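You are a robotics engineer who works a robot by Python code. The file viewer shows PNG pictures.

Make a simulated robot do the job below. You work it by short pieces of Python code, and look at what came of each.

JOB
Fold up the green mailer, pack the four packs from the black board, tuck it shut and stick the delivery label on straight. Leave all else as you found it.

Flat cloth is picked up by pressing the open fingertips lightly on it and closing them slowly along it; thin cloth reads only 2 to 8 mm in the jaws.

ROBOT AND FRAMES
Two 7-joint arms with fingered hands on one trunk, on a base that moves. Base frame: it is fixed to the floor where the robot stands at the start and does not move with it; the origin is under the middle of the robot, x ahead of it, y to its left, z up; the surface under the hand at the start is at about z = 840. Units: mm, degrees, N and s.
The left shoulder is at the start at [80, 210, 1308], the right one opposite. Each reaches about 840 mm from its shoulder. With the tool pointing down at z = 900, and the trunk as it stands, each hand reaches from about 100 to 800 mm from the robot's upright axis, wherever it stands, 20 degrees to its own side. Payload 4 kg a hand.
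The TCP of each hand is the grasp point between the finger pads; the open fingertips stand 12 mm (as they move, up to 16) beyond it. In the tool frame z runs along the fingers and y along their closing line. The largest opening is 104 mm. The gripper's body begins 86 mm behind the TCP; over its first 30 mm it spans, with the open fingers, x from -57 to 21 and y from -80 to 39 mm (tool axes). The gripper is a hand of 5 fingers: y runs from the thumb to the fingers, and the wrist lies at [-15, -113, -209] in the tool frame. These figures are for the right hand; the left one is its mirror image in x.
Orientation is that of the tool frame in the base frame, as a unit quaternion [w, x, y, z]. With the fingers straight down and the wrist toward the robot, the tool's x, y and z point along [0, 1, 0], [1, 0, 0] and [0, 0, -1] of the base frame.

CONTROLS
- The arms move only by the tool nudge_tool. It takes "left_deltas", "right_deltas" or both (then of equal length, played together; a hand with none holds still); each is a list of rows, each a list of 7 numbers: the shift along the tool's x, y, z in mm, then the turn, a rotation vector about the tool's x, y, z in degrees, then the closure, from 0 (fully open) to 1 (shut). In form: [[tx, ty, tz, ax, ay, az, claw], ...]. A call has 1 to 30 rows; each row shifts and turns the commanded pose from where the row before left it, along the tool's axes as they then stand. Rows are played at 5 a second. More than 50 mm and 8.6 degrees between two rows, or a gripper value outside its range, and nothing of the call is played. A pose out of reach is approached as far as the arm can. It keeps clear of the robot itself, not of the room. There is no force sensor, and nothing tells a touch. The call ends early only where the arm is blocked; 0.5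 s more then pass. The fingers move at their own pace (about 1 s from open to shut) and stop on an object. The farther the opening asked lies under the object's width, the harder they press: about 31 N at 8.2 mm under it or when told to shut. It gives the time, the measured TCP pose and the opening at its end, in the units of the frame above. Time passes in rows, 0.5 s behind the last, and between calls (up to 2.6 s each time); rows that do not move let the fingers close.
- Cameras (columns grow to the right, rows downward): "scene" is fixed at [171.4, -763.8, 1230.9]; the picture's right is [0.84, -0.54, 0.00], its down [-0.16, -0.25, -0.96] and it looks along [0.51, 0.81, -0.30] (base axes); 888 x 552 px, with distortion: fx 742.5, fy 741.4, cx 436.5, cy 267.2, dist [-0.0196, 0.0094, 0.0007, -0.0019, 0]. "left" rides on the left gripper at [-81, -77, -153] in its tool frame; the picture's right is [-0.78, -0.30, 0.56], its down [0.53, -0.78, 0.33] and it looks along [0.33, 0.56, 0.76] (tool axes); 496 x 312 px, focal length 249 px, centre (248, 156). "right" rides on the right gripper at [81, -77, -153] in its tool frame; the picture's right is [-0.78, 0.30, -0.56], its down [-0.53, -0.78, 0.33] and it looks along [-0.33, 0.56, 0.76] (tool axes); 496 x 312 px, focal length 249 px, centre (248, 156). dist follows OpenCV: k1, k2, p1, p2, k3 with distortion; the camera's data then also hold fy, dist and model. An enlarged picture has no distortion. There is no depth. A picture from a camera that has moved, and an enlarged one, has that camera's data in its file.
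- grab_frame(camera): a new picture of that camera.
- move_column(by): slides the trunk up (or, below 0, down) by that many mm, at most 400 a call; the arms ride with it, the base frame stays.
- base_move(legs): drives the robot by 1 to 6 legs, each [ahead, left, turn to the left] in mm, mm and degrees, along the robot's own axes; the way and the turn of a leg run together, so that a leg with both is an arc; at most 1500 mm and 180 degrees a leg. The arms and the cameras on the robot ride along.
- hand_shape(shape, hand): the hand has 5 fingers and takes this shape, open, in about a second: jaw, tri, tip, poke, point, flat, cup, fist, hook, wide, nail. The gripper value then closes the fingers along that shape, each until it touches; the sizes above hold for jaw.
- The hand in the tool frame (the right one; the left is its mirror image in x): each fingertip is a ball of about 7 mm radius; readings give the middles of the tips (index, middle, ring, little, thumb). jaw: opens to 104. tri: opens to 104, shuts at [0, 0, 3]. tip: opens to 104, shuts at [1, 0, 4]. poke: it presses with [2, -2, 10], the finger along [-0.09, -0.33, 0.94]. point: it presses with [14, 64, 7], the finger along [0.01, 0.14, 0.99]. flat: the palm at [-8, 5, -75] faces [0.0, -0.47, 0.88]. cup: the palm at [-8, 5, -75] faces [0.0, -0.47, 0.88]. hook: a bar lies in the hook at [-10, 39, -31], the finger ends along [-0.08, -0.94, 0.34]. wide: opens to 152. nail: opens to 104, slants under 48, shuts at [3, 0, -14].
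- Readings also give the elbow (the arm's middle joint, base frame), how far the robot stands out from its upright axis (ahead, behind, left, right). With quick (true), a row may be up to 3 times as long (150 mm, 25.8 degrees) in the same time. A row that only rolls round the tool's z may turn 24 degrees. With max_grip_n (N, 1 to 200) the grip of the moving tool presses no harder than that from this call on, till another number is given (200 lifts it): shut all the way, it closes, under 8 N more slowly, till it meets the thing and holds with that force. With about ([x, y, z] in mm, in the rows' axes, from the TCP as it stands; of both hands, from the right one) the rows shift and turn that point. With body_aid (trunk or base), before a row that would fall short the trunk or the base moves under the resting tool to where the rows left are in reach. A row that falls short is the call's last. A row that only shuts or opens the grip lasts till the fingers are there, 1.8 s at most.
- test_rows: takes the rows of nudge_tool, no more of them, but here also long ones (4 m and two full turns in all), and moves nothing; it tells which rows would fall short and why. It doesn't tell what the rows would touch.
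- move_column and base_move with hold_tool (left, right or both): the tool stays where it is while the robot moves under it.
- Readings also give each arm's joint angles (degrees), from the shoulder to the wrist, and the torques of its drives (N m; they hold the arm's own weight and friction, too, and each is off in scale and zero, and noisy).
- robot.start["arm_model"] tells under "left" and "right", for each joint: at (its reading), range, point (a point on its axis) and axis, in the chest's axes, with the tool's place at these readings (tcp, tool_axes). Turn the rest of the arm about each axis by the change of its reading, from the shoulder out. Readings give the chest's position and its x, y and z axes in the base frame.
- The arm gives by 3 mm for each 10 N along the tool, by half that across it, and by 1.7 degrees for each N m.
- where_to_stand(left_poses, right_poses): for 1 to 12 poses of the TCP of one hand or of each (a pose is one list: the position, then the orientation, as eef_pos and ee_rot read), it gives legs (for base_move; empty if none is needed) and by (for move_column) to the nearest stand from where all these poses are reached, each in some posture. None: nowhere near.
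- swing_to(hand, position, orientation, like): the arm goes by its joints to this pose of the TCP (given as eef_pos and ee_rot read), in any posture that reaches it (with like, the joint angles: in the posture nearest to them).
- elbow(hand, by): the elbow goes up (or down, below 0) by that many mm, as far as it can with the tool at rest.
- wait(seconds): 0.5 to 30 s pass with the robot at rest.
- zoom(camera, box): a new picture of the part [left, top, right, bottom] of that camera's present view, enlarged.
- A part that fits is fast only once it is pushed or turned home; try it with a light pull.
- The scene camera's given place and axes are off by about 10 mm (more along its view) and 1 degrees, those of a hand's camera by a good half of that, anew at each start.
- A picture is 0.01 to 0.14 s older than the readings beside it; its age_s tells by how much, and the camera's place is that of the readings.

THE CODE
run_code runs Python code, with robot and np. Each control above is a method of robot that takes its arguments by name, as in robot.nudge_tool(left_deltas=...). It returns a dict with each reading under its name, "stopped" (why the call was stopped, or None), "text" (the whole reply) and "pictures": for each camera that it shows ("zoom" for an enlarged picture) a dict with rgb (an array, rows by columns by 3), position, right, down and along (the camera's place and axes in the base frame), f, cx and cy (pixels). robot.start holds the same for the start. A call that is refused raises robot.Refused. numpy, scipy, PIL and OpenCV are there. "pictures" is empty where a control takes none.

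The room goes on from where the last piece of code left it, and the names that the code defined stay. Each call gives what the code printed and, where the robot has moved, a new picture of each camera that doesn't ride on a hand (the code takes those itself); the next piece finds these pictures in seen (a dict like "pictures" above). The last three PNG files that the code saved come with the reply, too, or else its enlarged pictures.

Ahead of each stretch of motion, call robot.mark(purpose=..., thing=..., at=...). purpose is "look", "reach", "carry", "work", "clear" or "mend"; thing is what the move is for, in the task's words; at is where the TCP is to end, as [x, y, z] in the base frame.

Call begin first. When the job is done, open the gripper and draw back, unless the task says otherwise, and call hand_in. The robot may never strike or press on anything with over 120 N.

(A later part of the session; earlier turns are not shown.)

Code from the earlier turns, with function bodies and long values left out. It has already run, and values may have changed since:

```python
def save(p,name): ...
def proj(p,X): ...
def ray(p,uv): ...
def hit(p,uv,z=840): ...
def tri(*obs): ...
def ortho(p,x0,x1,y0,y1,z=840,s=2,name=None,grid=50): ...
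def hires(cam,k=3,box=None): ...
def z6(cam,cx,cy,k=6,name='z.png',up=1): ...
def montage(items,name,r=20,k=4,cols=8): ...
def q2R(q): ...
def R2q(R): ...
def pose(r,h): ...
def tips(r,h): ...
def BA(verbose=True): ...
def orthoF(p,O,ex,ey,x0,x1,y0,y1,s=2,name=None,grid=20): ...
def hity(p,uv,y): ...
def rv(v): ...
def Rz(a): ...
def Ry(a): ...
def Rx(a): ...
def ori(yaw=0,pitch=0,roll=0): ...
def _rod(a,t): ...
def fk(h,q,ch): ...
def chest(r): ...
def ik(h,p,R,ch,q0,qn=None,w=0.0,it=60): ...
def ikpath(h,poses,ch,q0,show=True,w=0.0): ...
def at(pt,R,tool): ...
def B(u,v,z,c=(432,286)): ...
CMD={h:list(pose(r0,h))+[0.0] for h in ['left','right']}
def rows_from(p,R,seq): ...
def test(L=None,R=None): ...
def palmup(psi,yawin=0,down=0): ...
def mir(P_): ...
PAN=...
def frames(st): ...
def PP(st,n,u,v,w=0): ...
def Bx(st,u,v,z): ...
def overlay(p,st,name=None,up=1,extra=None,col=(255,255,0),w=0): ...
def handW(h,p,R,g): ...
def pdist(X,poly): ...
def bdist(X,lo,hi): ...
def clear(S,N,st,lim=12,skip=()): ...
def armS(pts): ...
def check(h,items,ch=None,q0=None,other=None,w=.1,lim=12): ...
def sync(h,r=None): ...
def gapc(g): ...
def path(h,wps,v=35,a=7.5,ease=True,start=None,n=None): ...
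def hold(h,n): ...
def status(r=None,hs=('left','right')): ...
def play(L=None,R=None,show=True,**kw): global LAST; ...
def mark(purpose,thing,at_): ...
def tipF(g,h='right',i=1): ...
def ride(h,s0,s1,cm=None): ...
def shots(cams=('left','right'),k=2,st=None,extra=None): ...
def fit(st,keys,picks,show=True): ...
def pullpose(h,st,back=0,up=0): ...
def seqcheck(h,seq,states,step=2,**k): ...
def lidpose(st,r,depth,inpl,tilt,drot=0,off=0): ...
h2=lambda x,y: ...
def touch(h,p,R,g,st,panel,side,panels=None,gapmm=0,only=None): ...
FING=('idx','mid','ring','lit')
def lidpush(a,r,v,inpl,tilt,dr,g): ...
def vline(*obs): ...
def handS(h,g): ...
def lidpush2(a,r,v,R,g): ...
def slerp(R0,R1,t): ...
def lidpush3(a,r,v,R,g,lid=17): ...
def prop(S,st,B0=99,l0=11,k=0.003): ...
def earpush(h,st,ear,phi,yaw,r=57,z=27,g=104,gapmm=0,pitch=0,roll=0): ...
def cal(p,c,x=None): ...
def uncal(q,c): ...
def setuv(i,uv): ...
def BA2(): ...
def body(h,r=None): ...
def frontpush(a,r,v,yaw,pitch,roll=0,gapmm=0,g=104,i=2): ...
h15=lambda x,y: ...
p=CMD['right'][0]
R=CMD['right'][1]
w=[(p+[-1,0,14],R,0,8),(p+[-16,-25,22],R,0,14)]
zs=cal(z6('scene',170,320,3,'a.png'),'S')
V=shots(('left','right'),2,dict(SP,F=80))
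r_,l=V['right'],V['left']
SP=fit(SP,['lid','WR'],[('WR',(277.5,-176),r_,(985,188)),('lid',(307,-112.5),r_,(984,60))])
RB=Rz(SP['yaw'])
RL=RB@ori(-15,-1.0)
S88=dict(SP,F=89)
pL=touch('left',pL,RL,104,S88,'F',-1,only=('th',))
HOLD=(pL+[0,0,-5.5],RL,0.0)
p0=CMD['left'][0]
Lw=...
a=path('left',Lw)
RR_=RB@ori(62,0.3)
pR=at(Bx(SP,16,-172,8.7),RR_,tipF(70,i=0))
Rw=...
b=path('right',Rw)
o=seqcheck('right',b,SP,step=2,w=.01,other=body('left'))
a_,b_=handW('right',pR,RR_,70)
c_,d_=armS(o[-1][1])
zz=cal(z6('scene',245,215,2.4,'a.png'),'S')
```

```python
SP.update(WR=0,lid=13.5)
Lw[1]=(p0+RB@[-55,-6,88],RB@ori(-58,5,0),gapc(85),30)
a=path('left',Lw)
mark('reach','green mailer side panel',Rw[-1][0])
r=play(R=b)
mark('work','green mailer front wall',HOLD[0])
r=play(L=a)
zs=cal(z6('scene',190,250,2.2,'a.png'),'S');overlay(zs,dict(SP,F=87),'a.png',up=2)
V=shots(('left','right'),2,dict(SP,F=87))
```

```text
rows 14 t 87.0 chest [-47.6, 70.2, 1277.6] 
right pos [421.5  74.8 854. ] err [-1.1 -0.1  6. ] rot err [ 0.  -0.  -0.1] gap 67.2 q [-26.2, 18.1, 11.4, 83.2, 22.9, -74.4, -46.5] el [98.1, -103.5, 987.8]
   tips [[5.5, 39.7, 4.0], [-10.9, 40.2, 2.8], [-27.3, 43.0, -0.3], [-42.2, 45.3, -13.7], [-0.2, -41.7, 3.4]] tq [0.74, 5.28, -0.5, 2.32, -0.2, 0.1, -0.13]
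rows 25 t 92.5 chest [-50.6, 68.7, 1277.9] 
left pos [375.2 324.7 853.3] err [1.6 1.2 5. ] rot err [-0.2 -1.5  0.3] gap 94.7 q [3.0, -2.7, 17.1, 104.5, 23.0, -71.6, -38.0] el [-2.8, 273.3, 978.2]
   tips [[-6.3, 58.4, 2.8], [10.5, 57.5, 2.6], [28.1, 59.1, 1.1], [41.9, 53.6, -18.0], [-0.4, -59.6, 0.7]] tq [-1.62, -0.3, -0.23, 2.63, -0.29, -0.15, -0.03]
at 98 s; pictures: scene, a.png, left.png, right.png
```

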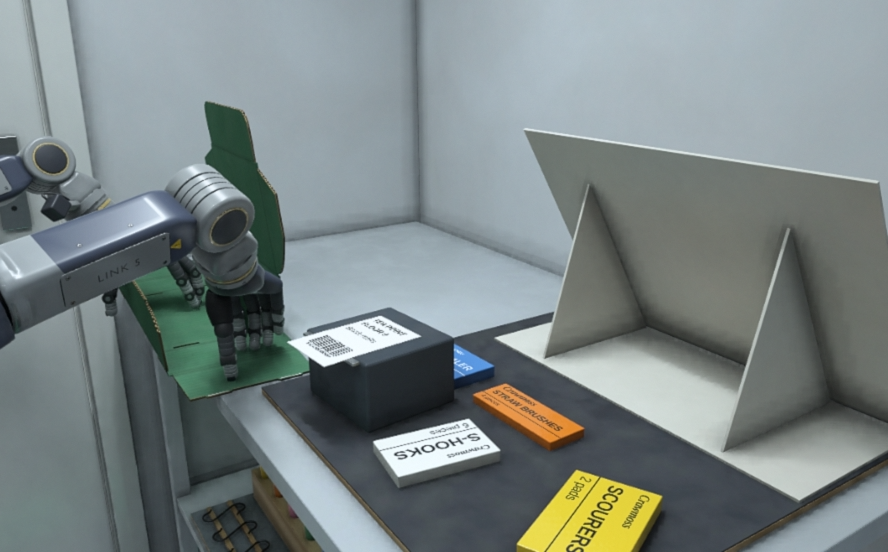

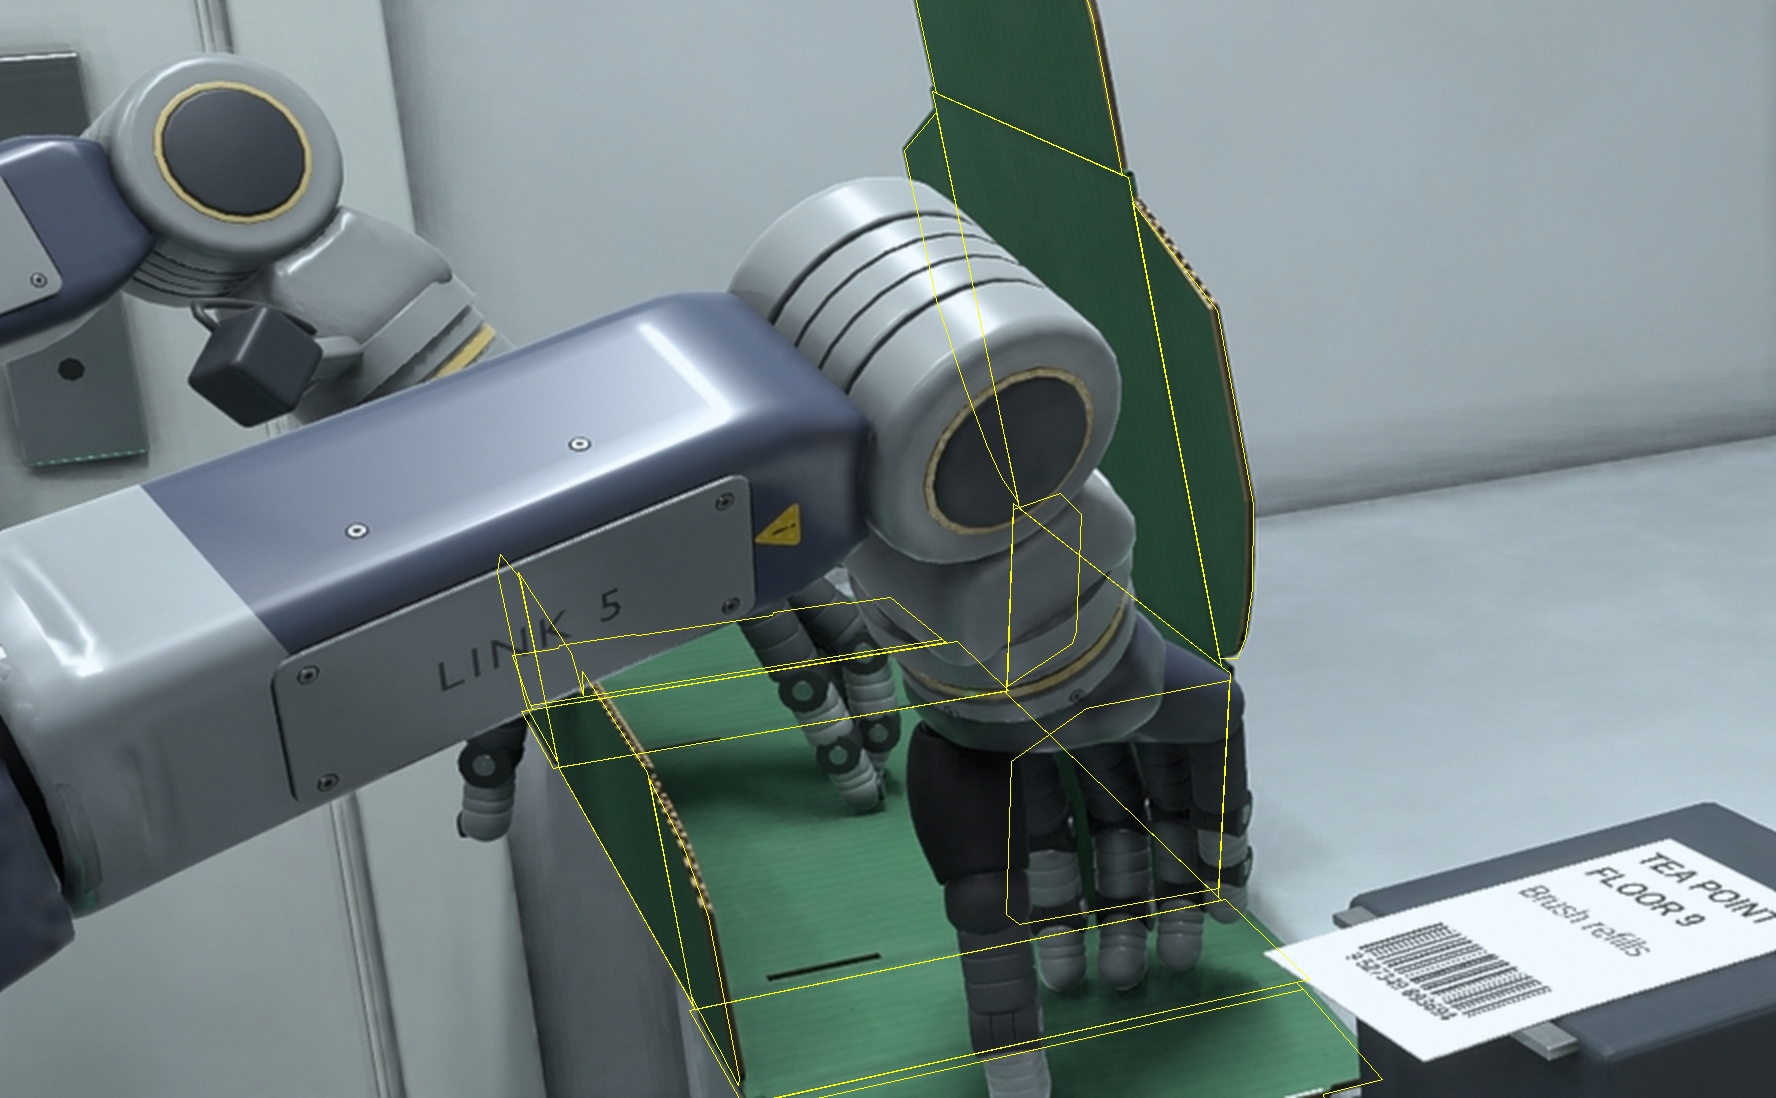

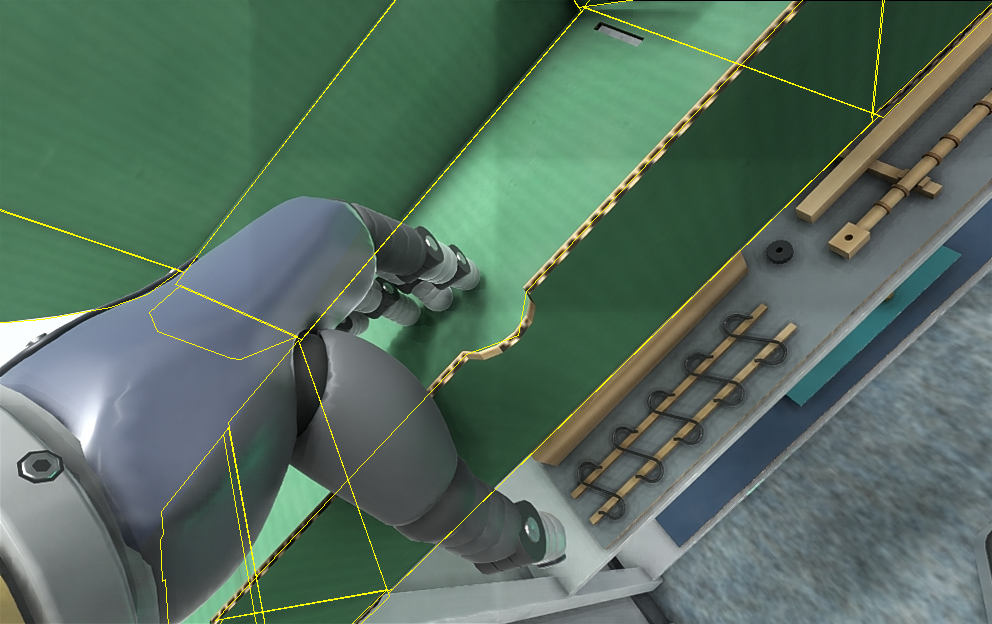

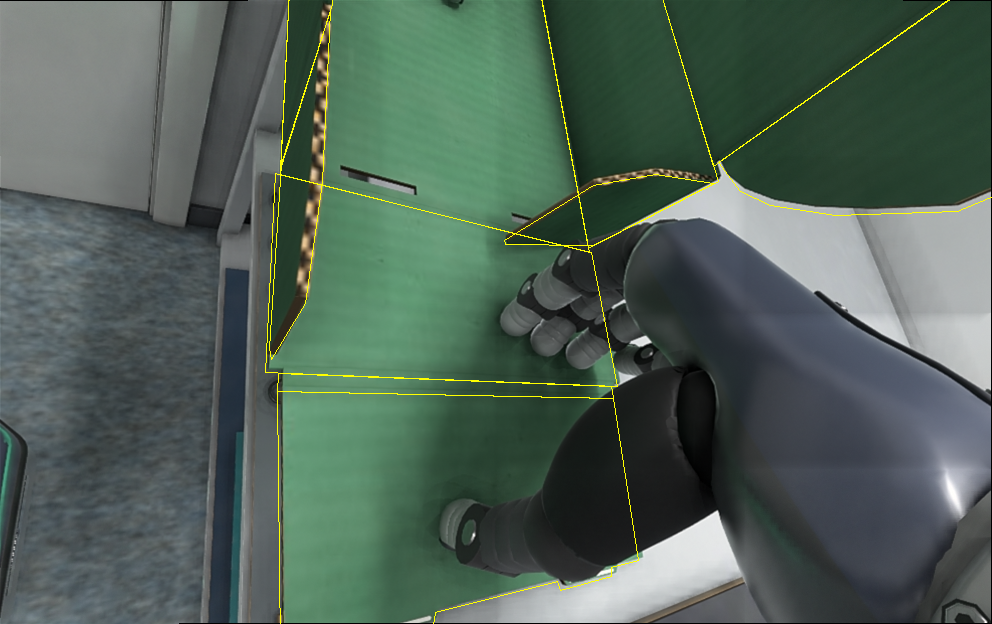

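```python
SP['F']=87
def contacts(h,p,R,g,st,panel,n=2):
    S,N=handW(h,p,R,g);T=frames(st)[panel];X=(S[:,:3]-T[1])@T[0];d=pdist(X,PAN[panel][3])-S[:,3]
    return [(N[i],X[i].round(0).tolist(),round(d[i],1)) for i in np.argsort(d)[:n]]
E=[earpush('right',SP,'FR',0,55,r=30,z=20,gapmm=9)]+[earpush('right',SP,'FR',ph_,y,r=rr,z=zz) for ph_,y,rr,zz in [(6,55,30,20),(30,55,32,21),(55,56,44,24),(80,58,55,27),(110,62,57,27),(135,66,58,27),(160,70,58,27)]]
for k in E: print(k[3]['FR'],contacts('right',*k,'FR'))
oth=body('left')
check('right',[(f"E{k[3]['FR']}",*k) for k in E],w=.01,other=oth)
Rm=RB@ori(58,0)
Rw=[(CMD['right'][0]+[-2,-3,18],CMD['right'][1],gapc(72),10),(at(Bx(SP,-70,-214,26),Rm,tipF(90,i=0)),Rm,gapc(90),30),(at(Bx(SP,-138,-205,24),Rm,tipF(104,i=0)),Rm,0,30),(E[0][0]+RB@[-5,-8,0],E[0][1],0,22)]
a=path('right',Rw+[(k[0],k[1],0,16) for k in E[1:]]);print(len(a))
seqcheck('right',a[:14],SP,step=1,w=.01,other=oth);
```

```text
0 [('lit_tip', [-119.0, -179.0, -18.0], np.float64(9.0)), ('lit', [-125.0, -182.0, -18.0], np.float64(9.4))]
6 [('lit_tip', [-119.0, -183.0, -9.0], np.float64(-0.0)), ('lit', [-125.0, -185.0, -10.0], np.float64(0.6))]
30 [('lit_tip', [-120.0, -197.0, -8.0], np.float64(-0.0)), ('lit', [-126.0, -199.0, -10.0], np.float64(1.9))]
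55 [('ring_tip', [-105.0, -198.0, -8.0], np.float64(-0.0)), ('mid_tip', [-102.0, -181.0, -9.0], np.float64(0.7))]
80 [('idx_tip', [-106.0, -175.0, -9.0], np.float64(0.0)), ('idx', [-113.0, -175.0, -10.0], np.float64(1.3))]
110 [('idx_tip', [-106.0, -177.0, -9.0], np.float64(-0.0)), ('idx', [-113.0, -176.0, -10.0], np.float64(1.0))]
135 [('idx_tip', [-106.0, -178.0, -9.0], np.float64(-0.0)), ('idx', [-113.0, -176.0, -10.0], np.float64(0.6))]
160 [('idx', [-142.0, -169.0, -10.0], np.float64(0.0)), ('idx', [-135.0, -171.0, -10.0], np.float64(0.0))]
E0       [-26 -10 -10 112  10 -67 -19]  el [ -36 -176  986] wr [ 199  -10 1071] ['FR:lit_tip 9'] other idx-cam 132
E6       [-22  -8 -11 111  12 -69 -22]  el [ -28 -168  984] wr [ 215  -15 1072] ['FR:lit_tip -0'] other idx-cam 136
E30      [-19  -3  -9 107  15 -71 -26]  el [  -4 -156  979] wr [ 248  -23 1075] ['FR:lit_tip -0', 'Ro:mid_tip 11'] other idx-cam 146
E55      [-16   5 -10 101  18 -73 -28]  el [  36 -143  978] wr [ 289  -17 1080] ['FR:ring_tip -0'] other palm-cam 150
E80      [-16  11 -11  95  20 -74 -29]  el [  66 -134  980] wr [ 317   -5 1084] ['FR:idx_tip 0', 'BR:ring_tip 10'] other idx_tip-idx 141
E110     [-18  16 -12  90  22 -73 -30]  el [  89 -126  984] wr [ 333   19 1084] ['FR:idx_tip -0', 'BR:lit -8'] other idx_tip-idx 112
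E135     [-20  18 -13  87  23 -73 -31]  el [  99 -120  987] wr [ 336   38 1084] ['FR:idx_tip -0'] other idx_tip-idx 91
E160     [-22  18 -14  87  24 -73 -32]  el [ 100 -118  987] wr [ 329   52 1083] ['FR:idx 0'] other mid_tip-idx 81
25
0        [-16  19  -2  82  26 -73 -44]  el [ 101 -122  988] wr [ 379  -32 1061] ['Ro:mid_tip -2', 'Rs:ring_tip 7', 'Ri:th_tip -1', 'table:mid_tip 1'] other idx-idx 167
1        [-13  19  -5  83  27 -74 -43]  el [ 104 -126  988] wr [ 378  -33 1069] ['Ro:mid_tip 7', 'Ri:th_tip 7', 'table:mid_tip 10'] other idx-idx 168
2        [-12  19  -6  84  27 -75 -42]  el [ 103 -127  988] wr [ 376  -36 1075] [] other idx-idx 170
3        [-11  15  -6  89  26 -76 -42]  el [  85 -132  983] wr [ 357  -46 1077] [] other idx-idx 181
4        [-10   8  -6  97  25 -77 -41]  el [  52 -139  979] wr [ 324  -62 1079] [] other idx-cam 198
5        [-10   1  -5 104  24 -78 -41]  el [  16 -146  978] wr [ 289  -73 1080] [] other idx-cam 196
6        [-11  -5  -5 110  23 -77 -40]  el [ -15 -152  981] wr [ 257  -74 1080] ['FR:idx_tip 12'] other idx-cam 188
7        [-14 -12  -5 115  21 -74 -38]  el [ -49 -163  988] wr [ 222  -72 1079] [] other idx-cam 183
8        [-17 -15  -5 117  20 -72 -36]  el [ -65 -171  993] wr [ 204  -68 1078] [] other idx-cam 180
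9        [-20 -14  -8 116  16 -69 -29]  el [ -59 -176  992] wr [ 199  -46 1075] [] other idx-cam 162
10       [-23 -12 -11 114  11 -67 -21]  el [ -48 -177  989] wr [ 194  -20 1071] [] other idx-cam 141
11       [-22 -10 -11 113  11 -68 -21]  el [ -38 -173  986] wr [ 203  -15 1071] ['FR:lit_tip 4'] other idx-cam 136
12       [-21  -7 -11 110  12 -69 -22]  el [ -24 -166  983] wr [ 220  -15 1072] ['FR:lit -7'] other idx-cam 136
13       [-19  -5 -10 109  14 -70 -25]  el [ -14 -160  981] wr [ 235  -20 1073] ['FR:ring -7', 'Ro:mid_tip 11'] other idx-cam 142
at 98 s; pictures: none, as the robot has not moved
```

```python
E=[earpush('right',SP,'FR',0,46,r=27,z=20,gapmm=9)]+[earpush('right',SP,'FR',ph_,y,r=rr,z=zz,roll=ro) for ph_,y,rr,zz,ro in [(6,46,27,20,0),(30,44,30,21,0),(55,40,44,25,-2),(80,37,52,30,-4),(105,37,51,32,-6),(125,42,52,32,-5),(143,52,56,30,-2),(160,62,58,27,0)]]
for k in E: print(k[3]['FR'],contacts('right',*k,'FR'))
Rm=RB@ori(54,0)
Rw=[(CMD['right'][0]+[-2,-3,18],CMD['right'][1],gapc(72),10),(at(Bx(SP,-70,-217,26),Rm,tipF(90,i=0)),Rm,gapc(90),30),(at(Bx(SP,-134,-205,24),RB@ori(50),tipF(104,i=0)),RB@ori(50),0,30),(E[0][0]+RB@[-5,-8,0],E[0][1],0,22)]
a=path('right',Rw+[(k[0],k[1],0,16) for k in E[1:]]);print(len(a))
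seqcheck('right',a,SP,step=1,w=.01,other=oth,lim=7);
```

```text
0 [('lit_tip', [-120.0, -182.0, -18.0], np.float64(9.0)), ('lit', [-126.0, -184.0, -19.0], np.float64(9.7))]
6 [('lit_tip', [-120.0, -186.0, -9.0], np.float64(0.0)), ('lit', [-126.0, -187.0, -10.0], np.float64(0.9))]
30 [('lit_tip', [-121.0, -198.0, -8.0], np.float64(-0.0)), ('ring_tip', [-102.0, -182.0, -9.0], np.float64(0.6))]
55 [('idx_tip', [-104.0, -164.0, -9.0], np.float64(0.0)), ('idx', [-111.0, -164.0, -10.0], np.float64(1.2))]
80 [('idx_tip', [-109.0, -172.0, -9.0], np.float64(-0.0)), ('idx', [-116.0, -171.0, -10.0], np.float64(0.6))]
105 [('idx', [-148.0, -163.0, -10.0], np.float64(-0.0)), ('idx', [-140.0, -164.0, -10.0], np.float64(0.3))]
125 [('idx', [-148.0, -164.0, -10.0], np.float64(-0.0)), ('idx', [-140.0, -165.0, -10.0], np.float64(0.5))]
143 [('idx', [-146.0, -168.0, -10.0], np.float64(0.0)), ('idx', [-138.0, -169.0, -10.0], np.float64(0.4))]
160 [('idx', [-143.0, -169.0, -10.0], np.float64(0.0)), ('idx', [-150.0, -168.0, -10.0], np.float64(0.3))]
24
0        [-16  19  -2  82  26 -73 -44]  el [ 101 -122  988] wr [ 379  -32 1061] ['Ro:mid_tip -2', 'Rs:ring_tip 7', 'Ri:th_tip -1', 'table:mid_tip 1'] other idx-idx 167
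1        [-13  19  -5  83  27 -74 -43]  el [ 104 -126  988] wr [ 378  -33 1070] [] other idx-idx 168
2        [-12  19  -6  85  27 -75 -42]  el [ 103 -127  988] wr [ 375  -36 1075] [] other idx-idx 171
3        [-11  14  -6  90  26 -76 -41]  el [  82 -133  983] wr [ 354  -47 1078] [] other idx-idx 183
4        [-10   7  -6  99  24 -77 -39]  el [  45 -141  978] wr [ 317  -62 1079] [] other palm-cam 198
5        [-11  -1  -5 106  22 -76 -37]  el [   6 -148  978] wr [ 278  -71 1080] [] other idx-cam 197
6        [-13  -7  -5 112  19 -74 -33]  el [ -29 -156  983] wr [ 242  -69 1080] [] other idx-cam 190
7        [-16 -15  -6 117  16 -70 -29]  el [ -63 -171  993] wr [ 204  -63 1079] [] other idx-cam 183
8        [-20 -17  -7 119  12 -67 -23]  el [ -74 -181  997] wr [ 187  -54 1078] [] other idx-cam 177
9        [-23 -16 -11 117   5 -66 -13]  el [ -63 -184  994] wr [ 180  -26 1074] [] other idx-cam 155
10       [-25 -13 -15 114   0 -65  -5]  el [ -48 -183  990] wr [ 177   -1 1072] [] other idx-cam 135
11       [-25 -11 -15 113   1 -66  -5]  el [ -38 -178  987] wr [ 187    4 1072] ['FR:lit_tip 3'] other idx-cam 130
12       [-24  -8 -14 111   3 -67  -7]  el [ -24 -170  983] wr [ 204    4 1073] ['FR:lit -6'] other idx-cam 130
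13       [-22  -5 -14 109   4 -67  -8]  el [ -14 -164  981] wr [ 218    3 1074] ['FR:mid_tip -7'] other palm-cam 133
14       [-21  -3 -14 107   4 -68  -7]  el [  -2 -158  979] wr [ 232    4 1076] ['FR:idx -9'] other palm-cam 136
15       [-21   0 -14 106   2 -69  -4]  el [  12 -153  978] wr [ 242   12 1079] ['FR:idx 4'] other cam-cam 126
16       [-22   3 -16 104  -1 -70   0]  el [  27 -148  978] wr [ 250   24 1083] [] other cam-cam 111
17       [-23   7 -17 101  -5 -71   5]  el [  44 -141  978] wr [ 255   43 1087] [] other cam-cam 90
18       [-25   9 -19  99  -8 -72   8]  el [  57 -135  979] wr [ 254   64 1090] [] other cam-cam 73
19       [-26  12 -20  97  -6 -72   7]  el [  68 -129  981] wr [ 258   76 1090] [] other cam-cam 63
20       [-25  13 -19  95   2 -70  -2]  el [  74 -127  982] wr [ 274   71 1089] [] other cam-cam 69
21       [-23  14 -18  92  10 -70 -11]  el [  81 -125  983] wr [ 291   64 1086] ['FR:th 7'] other cam-cam 78
22       [-23  15 -17  91  15 -70 -18]  el [  86 -123  984] wr [ 302   60 1084] ['FR:th 4'] other idx_tip-idx 83
23       [-23  16 -16  90  18 -71 -21]  el [  88 -122  985] wr [ 307   59 1083] ['FR:th 3'] other idx_tip-idx 82
at 98 s; pictures: none, as the robot has not moved
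```

```python
mark('work','green mailer front ear',E[-1][0])
r=play(R=a+[a[-1]]*3)
V=shots(('right',),2,E[-1][3])
```

```text
rows 27 t 103.4 chest [-48.8, 70.5, 1277.9] 
right pos [348.8 166.1 874.5] err [-1.6  0.8  1. ] rot err [ 0.1  0.1 -0.1] gap 95.5 q [-29.6, 14.8, -7.7, 91.0, 16.3, -71.3, -22.9] el [81.6, -111.8, 981.1]
   tips [[6.4, 57.2, 2.0], [-10.2, 58.6, 2.6], [-27.4, 60.2, -1.2], [-42.7, 55.9, -19.1], [1.6, -59.0, 2.0]] tq [0.35, 7.77, -0.2, 6.12, 0.45, 0.65, -0.02]
at 105 s; pictures: scene, right.png
```

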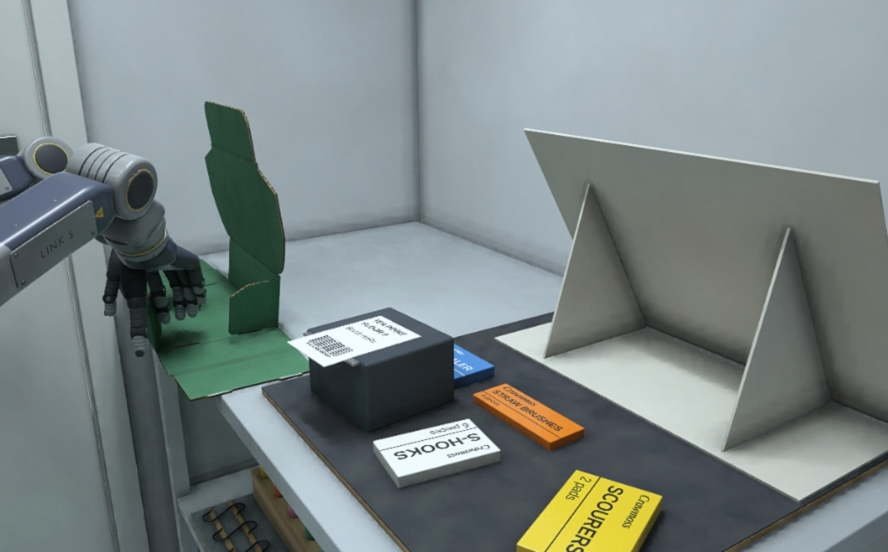

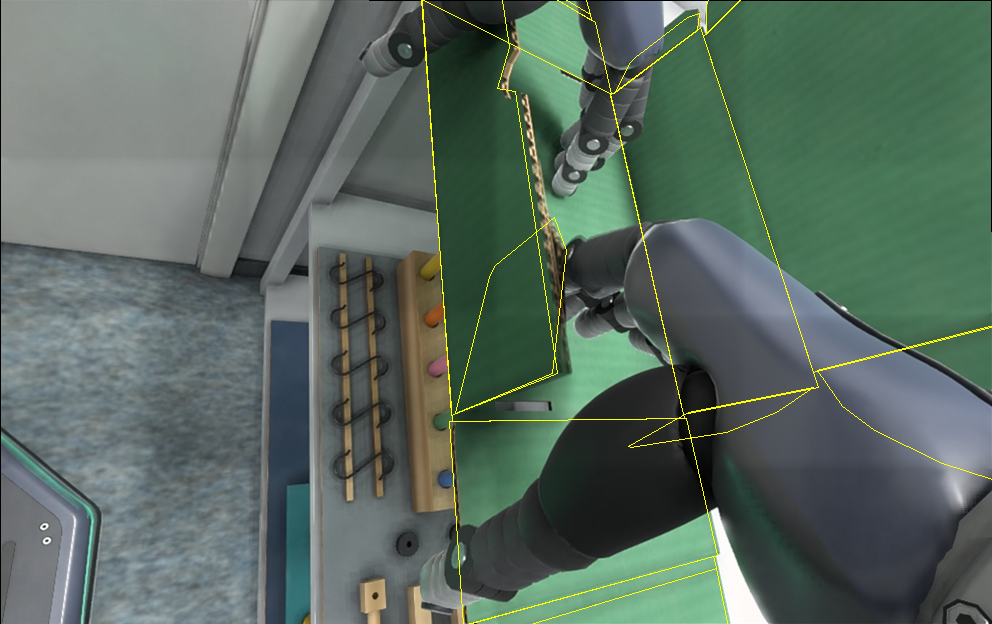

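```python
SP.update(FR=85)
def sidepush(h,th,r,u,yaw,pitch,g,gapmm=0,psi=0,roll=0):
    k='R' if h=='right' else 'L';sv=-1 if k=='R' else 1
    s=dict(SP,**{k+'o':th,k+'s':psi/2,k+'i':psi/2});R=RB@ori(-sv*yaw,pitch,-sv*roll)
    p=at(PP(s,k+'i',u,sv*(123+r),-9),R,tipF(g,h,0))
    return touch(h,p,R,g,s,k+'i',-1,[k+'i',k+'o',k+'s'],gapmm=gapmm,only=FING),R,g,s
G=[sidepush('right',0,108,-61,10,30,104,5)]+[sidepush('right',*x) for x in [(6,108,-61,10,30,104),(22,111,-61,12,30,104),(45,118,-60,20,29,104),(65,124,-52,38,28,96),(80,130,-33,60,28,84),(90,132,-17,78,28,74)]]
for k in G: print(k[3]['Ro'],contacts('right',*k,'Ri',1))
check('right',[(f"S{k[3]['Ro']}",*k) for k in G],w=.01,other=oth)
E2=[earpush('right',SP,'FR',ph_,y,r=rr,z=zz,roll=ro) for ph_,y,rr,zz,ro in [(135,47,54,31,-3),(105,37,51,32,-6),(68,32,50,30,-3)]]
pre=G[0][0]+RB@[-38,0,6];over=pre+RB@[-3,4,40]
Rw=[(k[0],k[1],0,17) for k in E2]+[(at(Bx(SP,-75,-200,26),RB@ori(20,10),tipF(104,i=0)),RB@ori(20,10),0,25),(over,RB@ori(12,24),0,22),(pre,G[0][1],0,16),(G[0][0],G[0][1],0,13)]
a=path('right',Rw);print(len(a))
seqcheck('right',a[6:],dict(SP,FR=80),step=1,w=.01,other=oth,lim=10);
```

```text
0 [('ring', [-83.0, -269.0, -11.0], np.float64(5.0))]
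6 [('ring', [-78.0, -270.0, -8.0], np.float64(-0.0))]
22 [('idx', [-82.0, -246.0, -6.0], np.float64(-0.0))]
45 [('idx', [-80.0, -261.0, -7.0], np.float64(-0.0))]
65 [('idx', [-66.0, -274.0, -10.0], np.float64(-0.0))]
80 [('idx_tip', [-33.0, -253.0, -9.0], np.float64(-0.0))]
90 [('idx_tip', [-17.0, -255.0, -9.0], np.float64(-0.0))]
S0       [-19 -23 -23  86 -96 -32 101]  el [ -96 -190 1009] wr [109   1 900] ['Ri:ring 5', 'table:ring_tip 10'] other cam-fore 168
S6       [-47 -22  -8  92 -80 -43  95]  el [ -59 -236 1007] wr [109  -2 923] ['Ri:ring -0', 'table:ring_tip 10'] other cam-fore 160
S22      [-47 -25  -6 100 -74 -41  86]  el [ -68 -247 1014] wr [111 -12 959] ['Ri:idx -0'] other cam-fore 153
S45      [-39 -27  -6 112 -52 -31  57]  el [ -91 -238 1020] wr [ 126  -30 1015] ['Ri:idx -0'] other cam-fore 155
S65      [-46 -21  13 117   8 -31  -4]  el [ -62 -228 1005] wr [ 182  -61 1058] ['Ri:idx -0'] other idx-cam 162
S80      [-24  -1  11 107  48 -60 -52]  el [   3 -147  979] wr [ 280  -84 1079] ['Ri:idx_tip -0'] other idx-cam 148
S90      [-13  16   4  90  58 -78 -65]  el [  91 -124  984] wr [ 370  -81 1087] ['Ri:idx_tip -0'] other idx_tip-palm 141
18
0        [-27   0 -15 106 -11 -69  14]  el [  15 -153  978] wr [ 225   35 1082] [] other cam-cam 99
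1        [-25  -9 -17 110 -18 -62  21]  el [ -28 -173  984] wr [ 190   17 1067] [] other cam-cam 122
2        [-26 -17 -17 112 -27 -53  30]  el [ -66 -192  997] wr [ 156    5 1047] [] other cam-fore 132
3        [-27 -25 -19 110 -44 -44  48]  el [ -95 -210 1013] wr [ 120    0 1015] [] other cam-fore 130
4        [-34 -27 -18 104 -66 -42  73]  el [ -97 -231 1020] wr [ 89   1 977] [] other cam-fore 127
5        [-46 -26 -13  98 -75 -47  89]  el [ -71 -250 1017] wr [ 78   2 947] [] other cam-fore 133
6        [-54 -24 -10  92 -80 -51  99]  el [ -51 -256 1012] wr [ 72   2 920] [] other cam-fore 142
7        [-58 -23  -8  89 -82 -53 104]  el [ -42 -257 1010] wr [ 71   2 906] [] other cam-fore 148
8        [-58 -23  -7  88 -82 -52 104]  el [ -40 -255 1009] wr [ 78   1 903] [] other cam-fore 153
9        [-57 -22  -5  87 -82 -49 103]  el [ -40 -249 1006] wr [ 91   1 901] [] other cam-fore 160
10       [-55 -20  -4  86 -82 -47 102]  el [ -41 -242 1004] wr [103   1 900] ['Ri:ring 10'] other cam-fore 165
11       [-54 -20  -4  86 -82 -45 101]  el [ -42 -238 1003] wr [109   1 900] ['Ri:ring 5'] other cam-fore 168
at 105 s; pictures: none, as the robot has not moved
```

```python
mark('reach','green mailer right side wall',G[0][0])
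r=play(R=a)
zs=cal(z6('scene',200,320,3,'a.png'),'S');overlay(zs,SP,'a.png',up=1.5)
V=shots(('right',),2,SP)
```

```text
rows 18 t 108.7 chest [-50.4, 69.8, 1278.5] 
right pos [306.8  43.7 776.5] err [-1.3 -0.7  1.1] rot err [-0.  -0.2  0. ] gap 102.3 q [-33.9, -21.5, -15.3, 86.2, -89.6, -38.8, 101.2] el [-74.4, -215.5, 1007.5]
   tips [[6.3, 55.2, 3.9], [-10.9, 58.7, 4.5], [-27.4, 60.2, -1.2], [-42.7, 55.9, -19.1], [1.6, -59.0, 2.0]] tq [0.83, 1.35, -0.24, 6.54, -0.99, -0.43, -0.01]
at 112 s; pictures: scene, a.png, right.png
```

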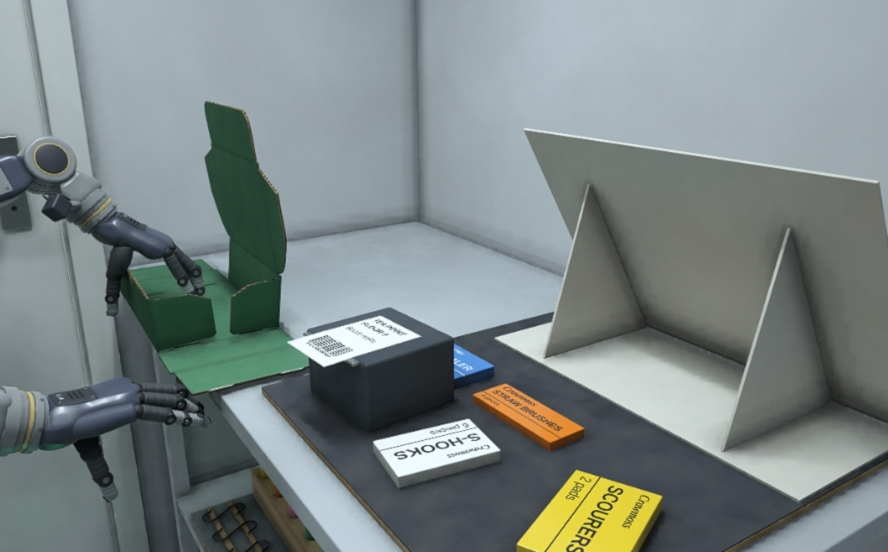

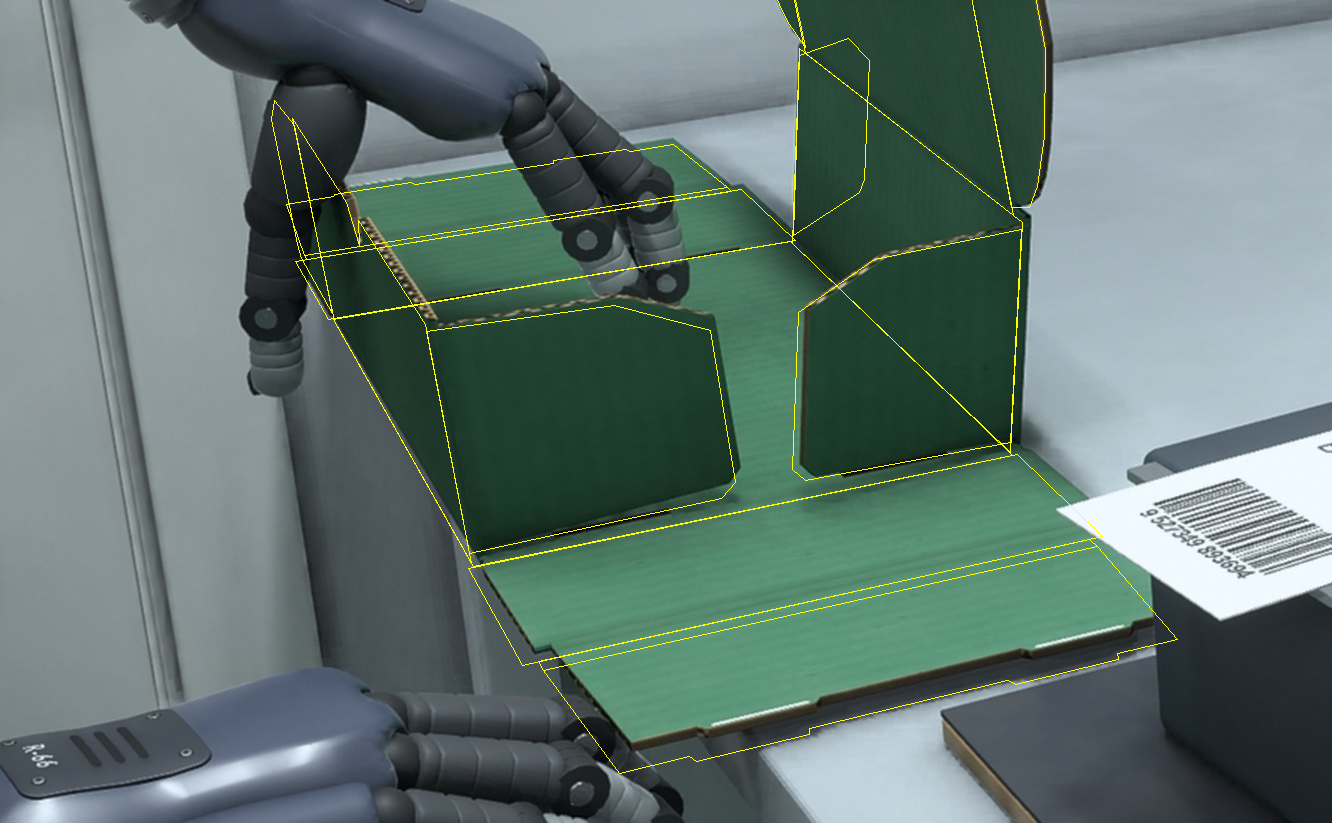

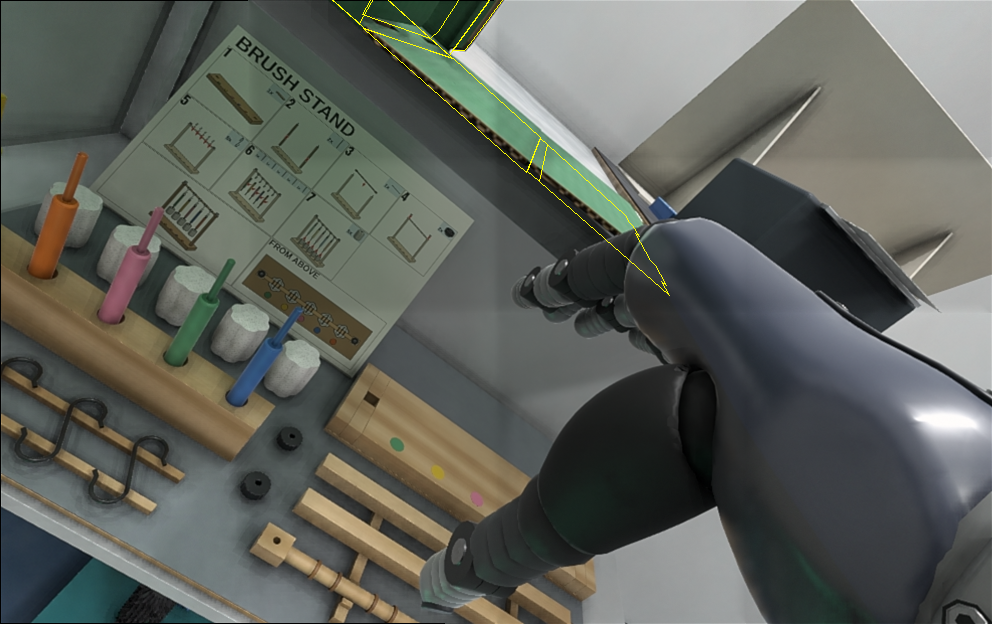

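```python
import inspect
V=shots(('scene','left','right'),2,SP)
```

```text
at 120 s; pictures: scene.png, left.png, right.png
```

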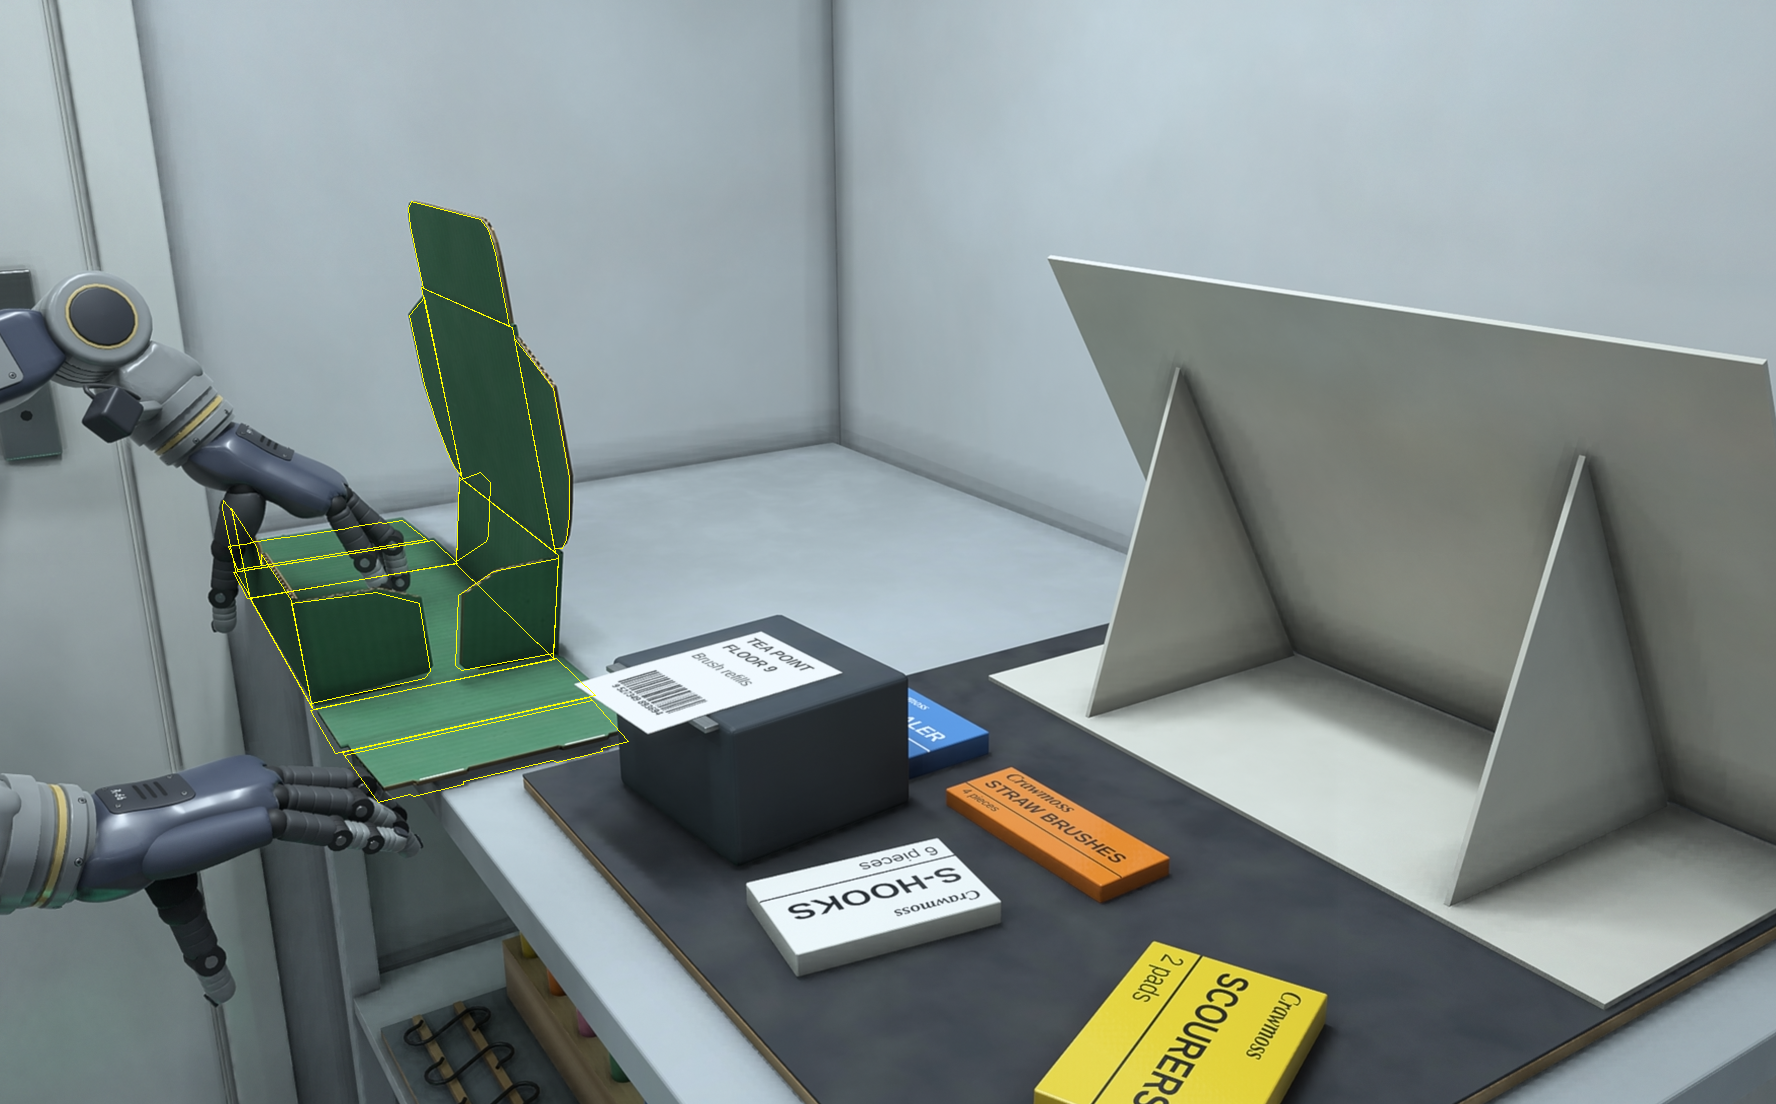

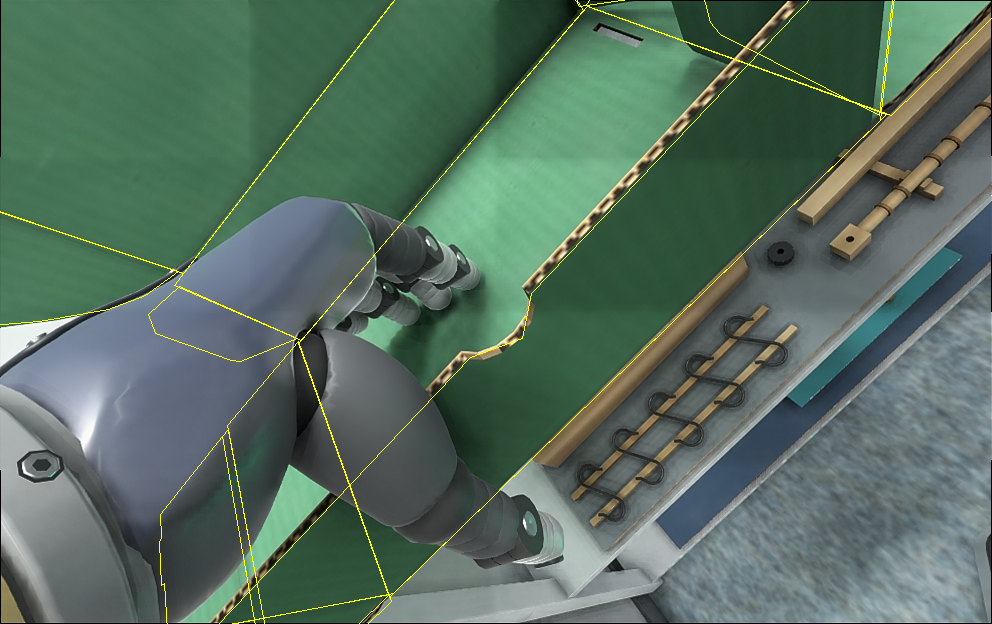

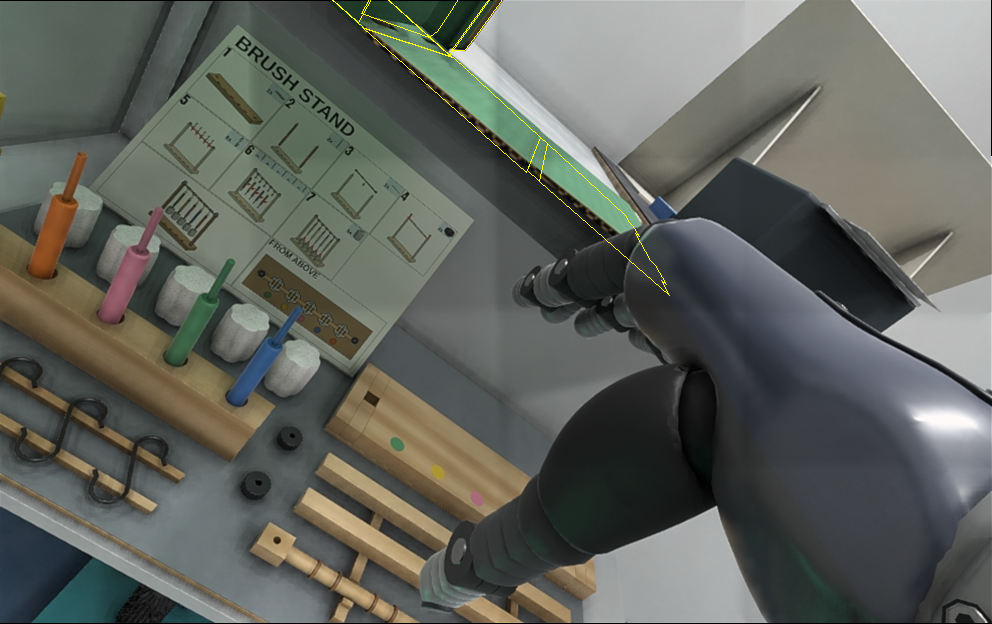

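```python
mark('work','right side wall of the green mailer',G[4][0])
seq=path('right',[(k[0],k[1],gapc(k[2])) for k in G[1:5]],v=28)
r=play(R=seq)
V=shots(('scene','left','right'),2,dict(SP,Ro=65))
```

```text
rows 9 t 122.8 chest [-49.9, 69.5, 1278.5] 
right pos [332.3  67.5 927.4] err [-0.7 -1.1  0.9] rot err [ 0.3 -0.1 -0.2] gap 95.9 q [-65.1, -24.5, 25.4, 117.3, -1.4, -30.3, 13.0] el [-38.5, -264.9, 1012.6]
   tips [[5.3, 50.8, 5.2], [-10.6, 56.3, 3.8], [-26.7, 56.5, 0.0], [-43.0, 55.0, -18.2], [-0.4, -55.2, 2.9]] tq [1.02, 0.99, 0.33, 7.39, -0.16, 1.34, 0.01]
at 130 s; pictures: scene, scene.png, left.png, right.png
```

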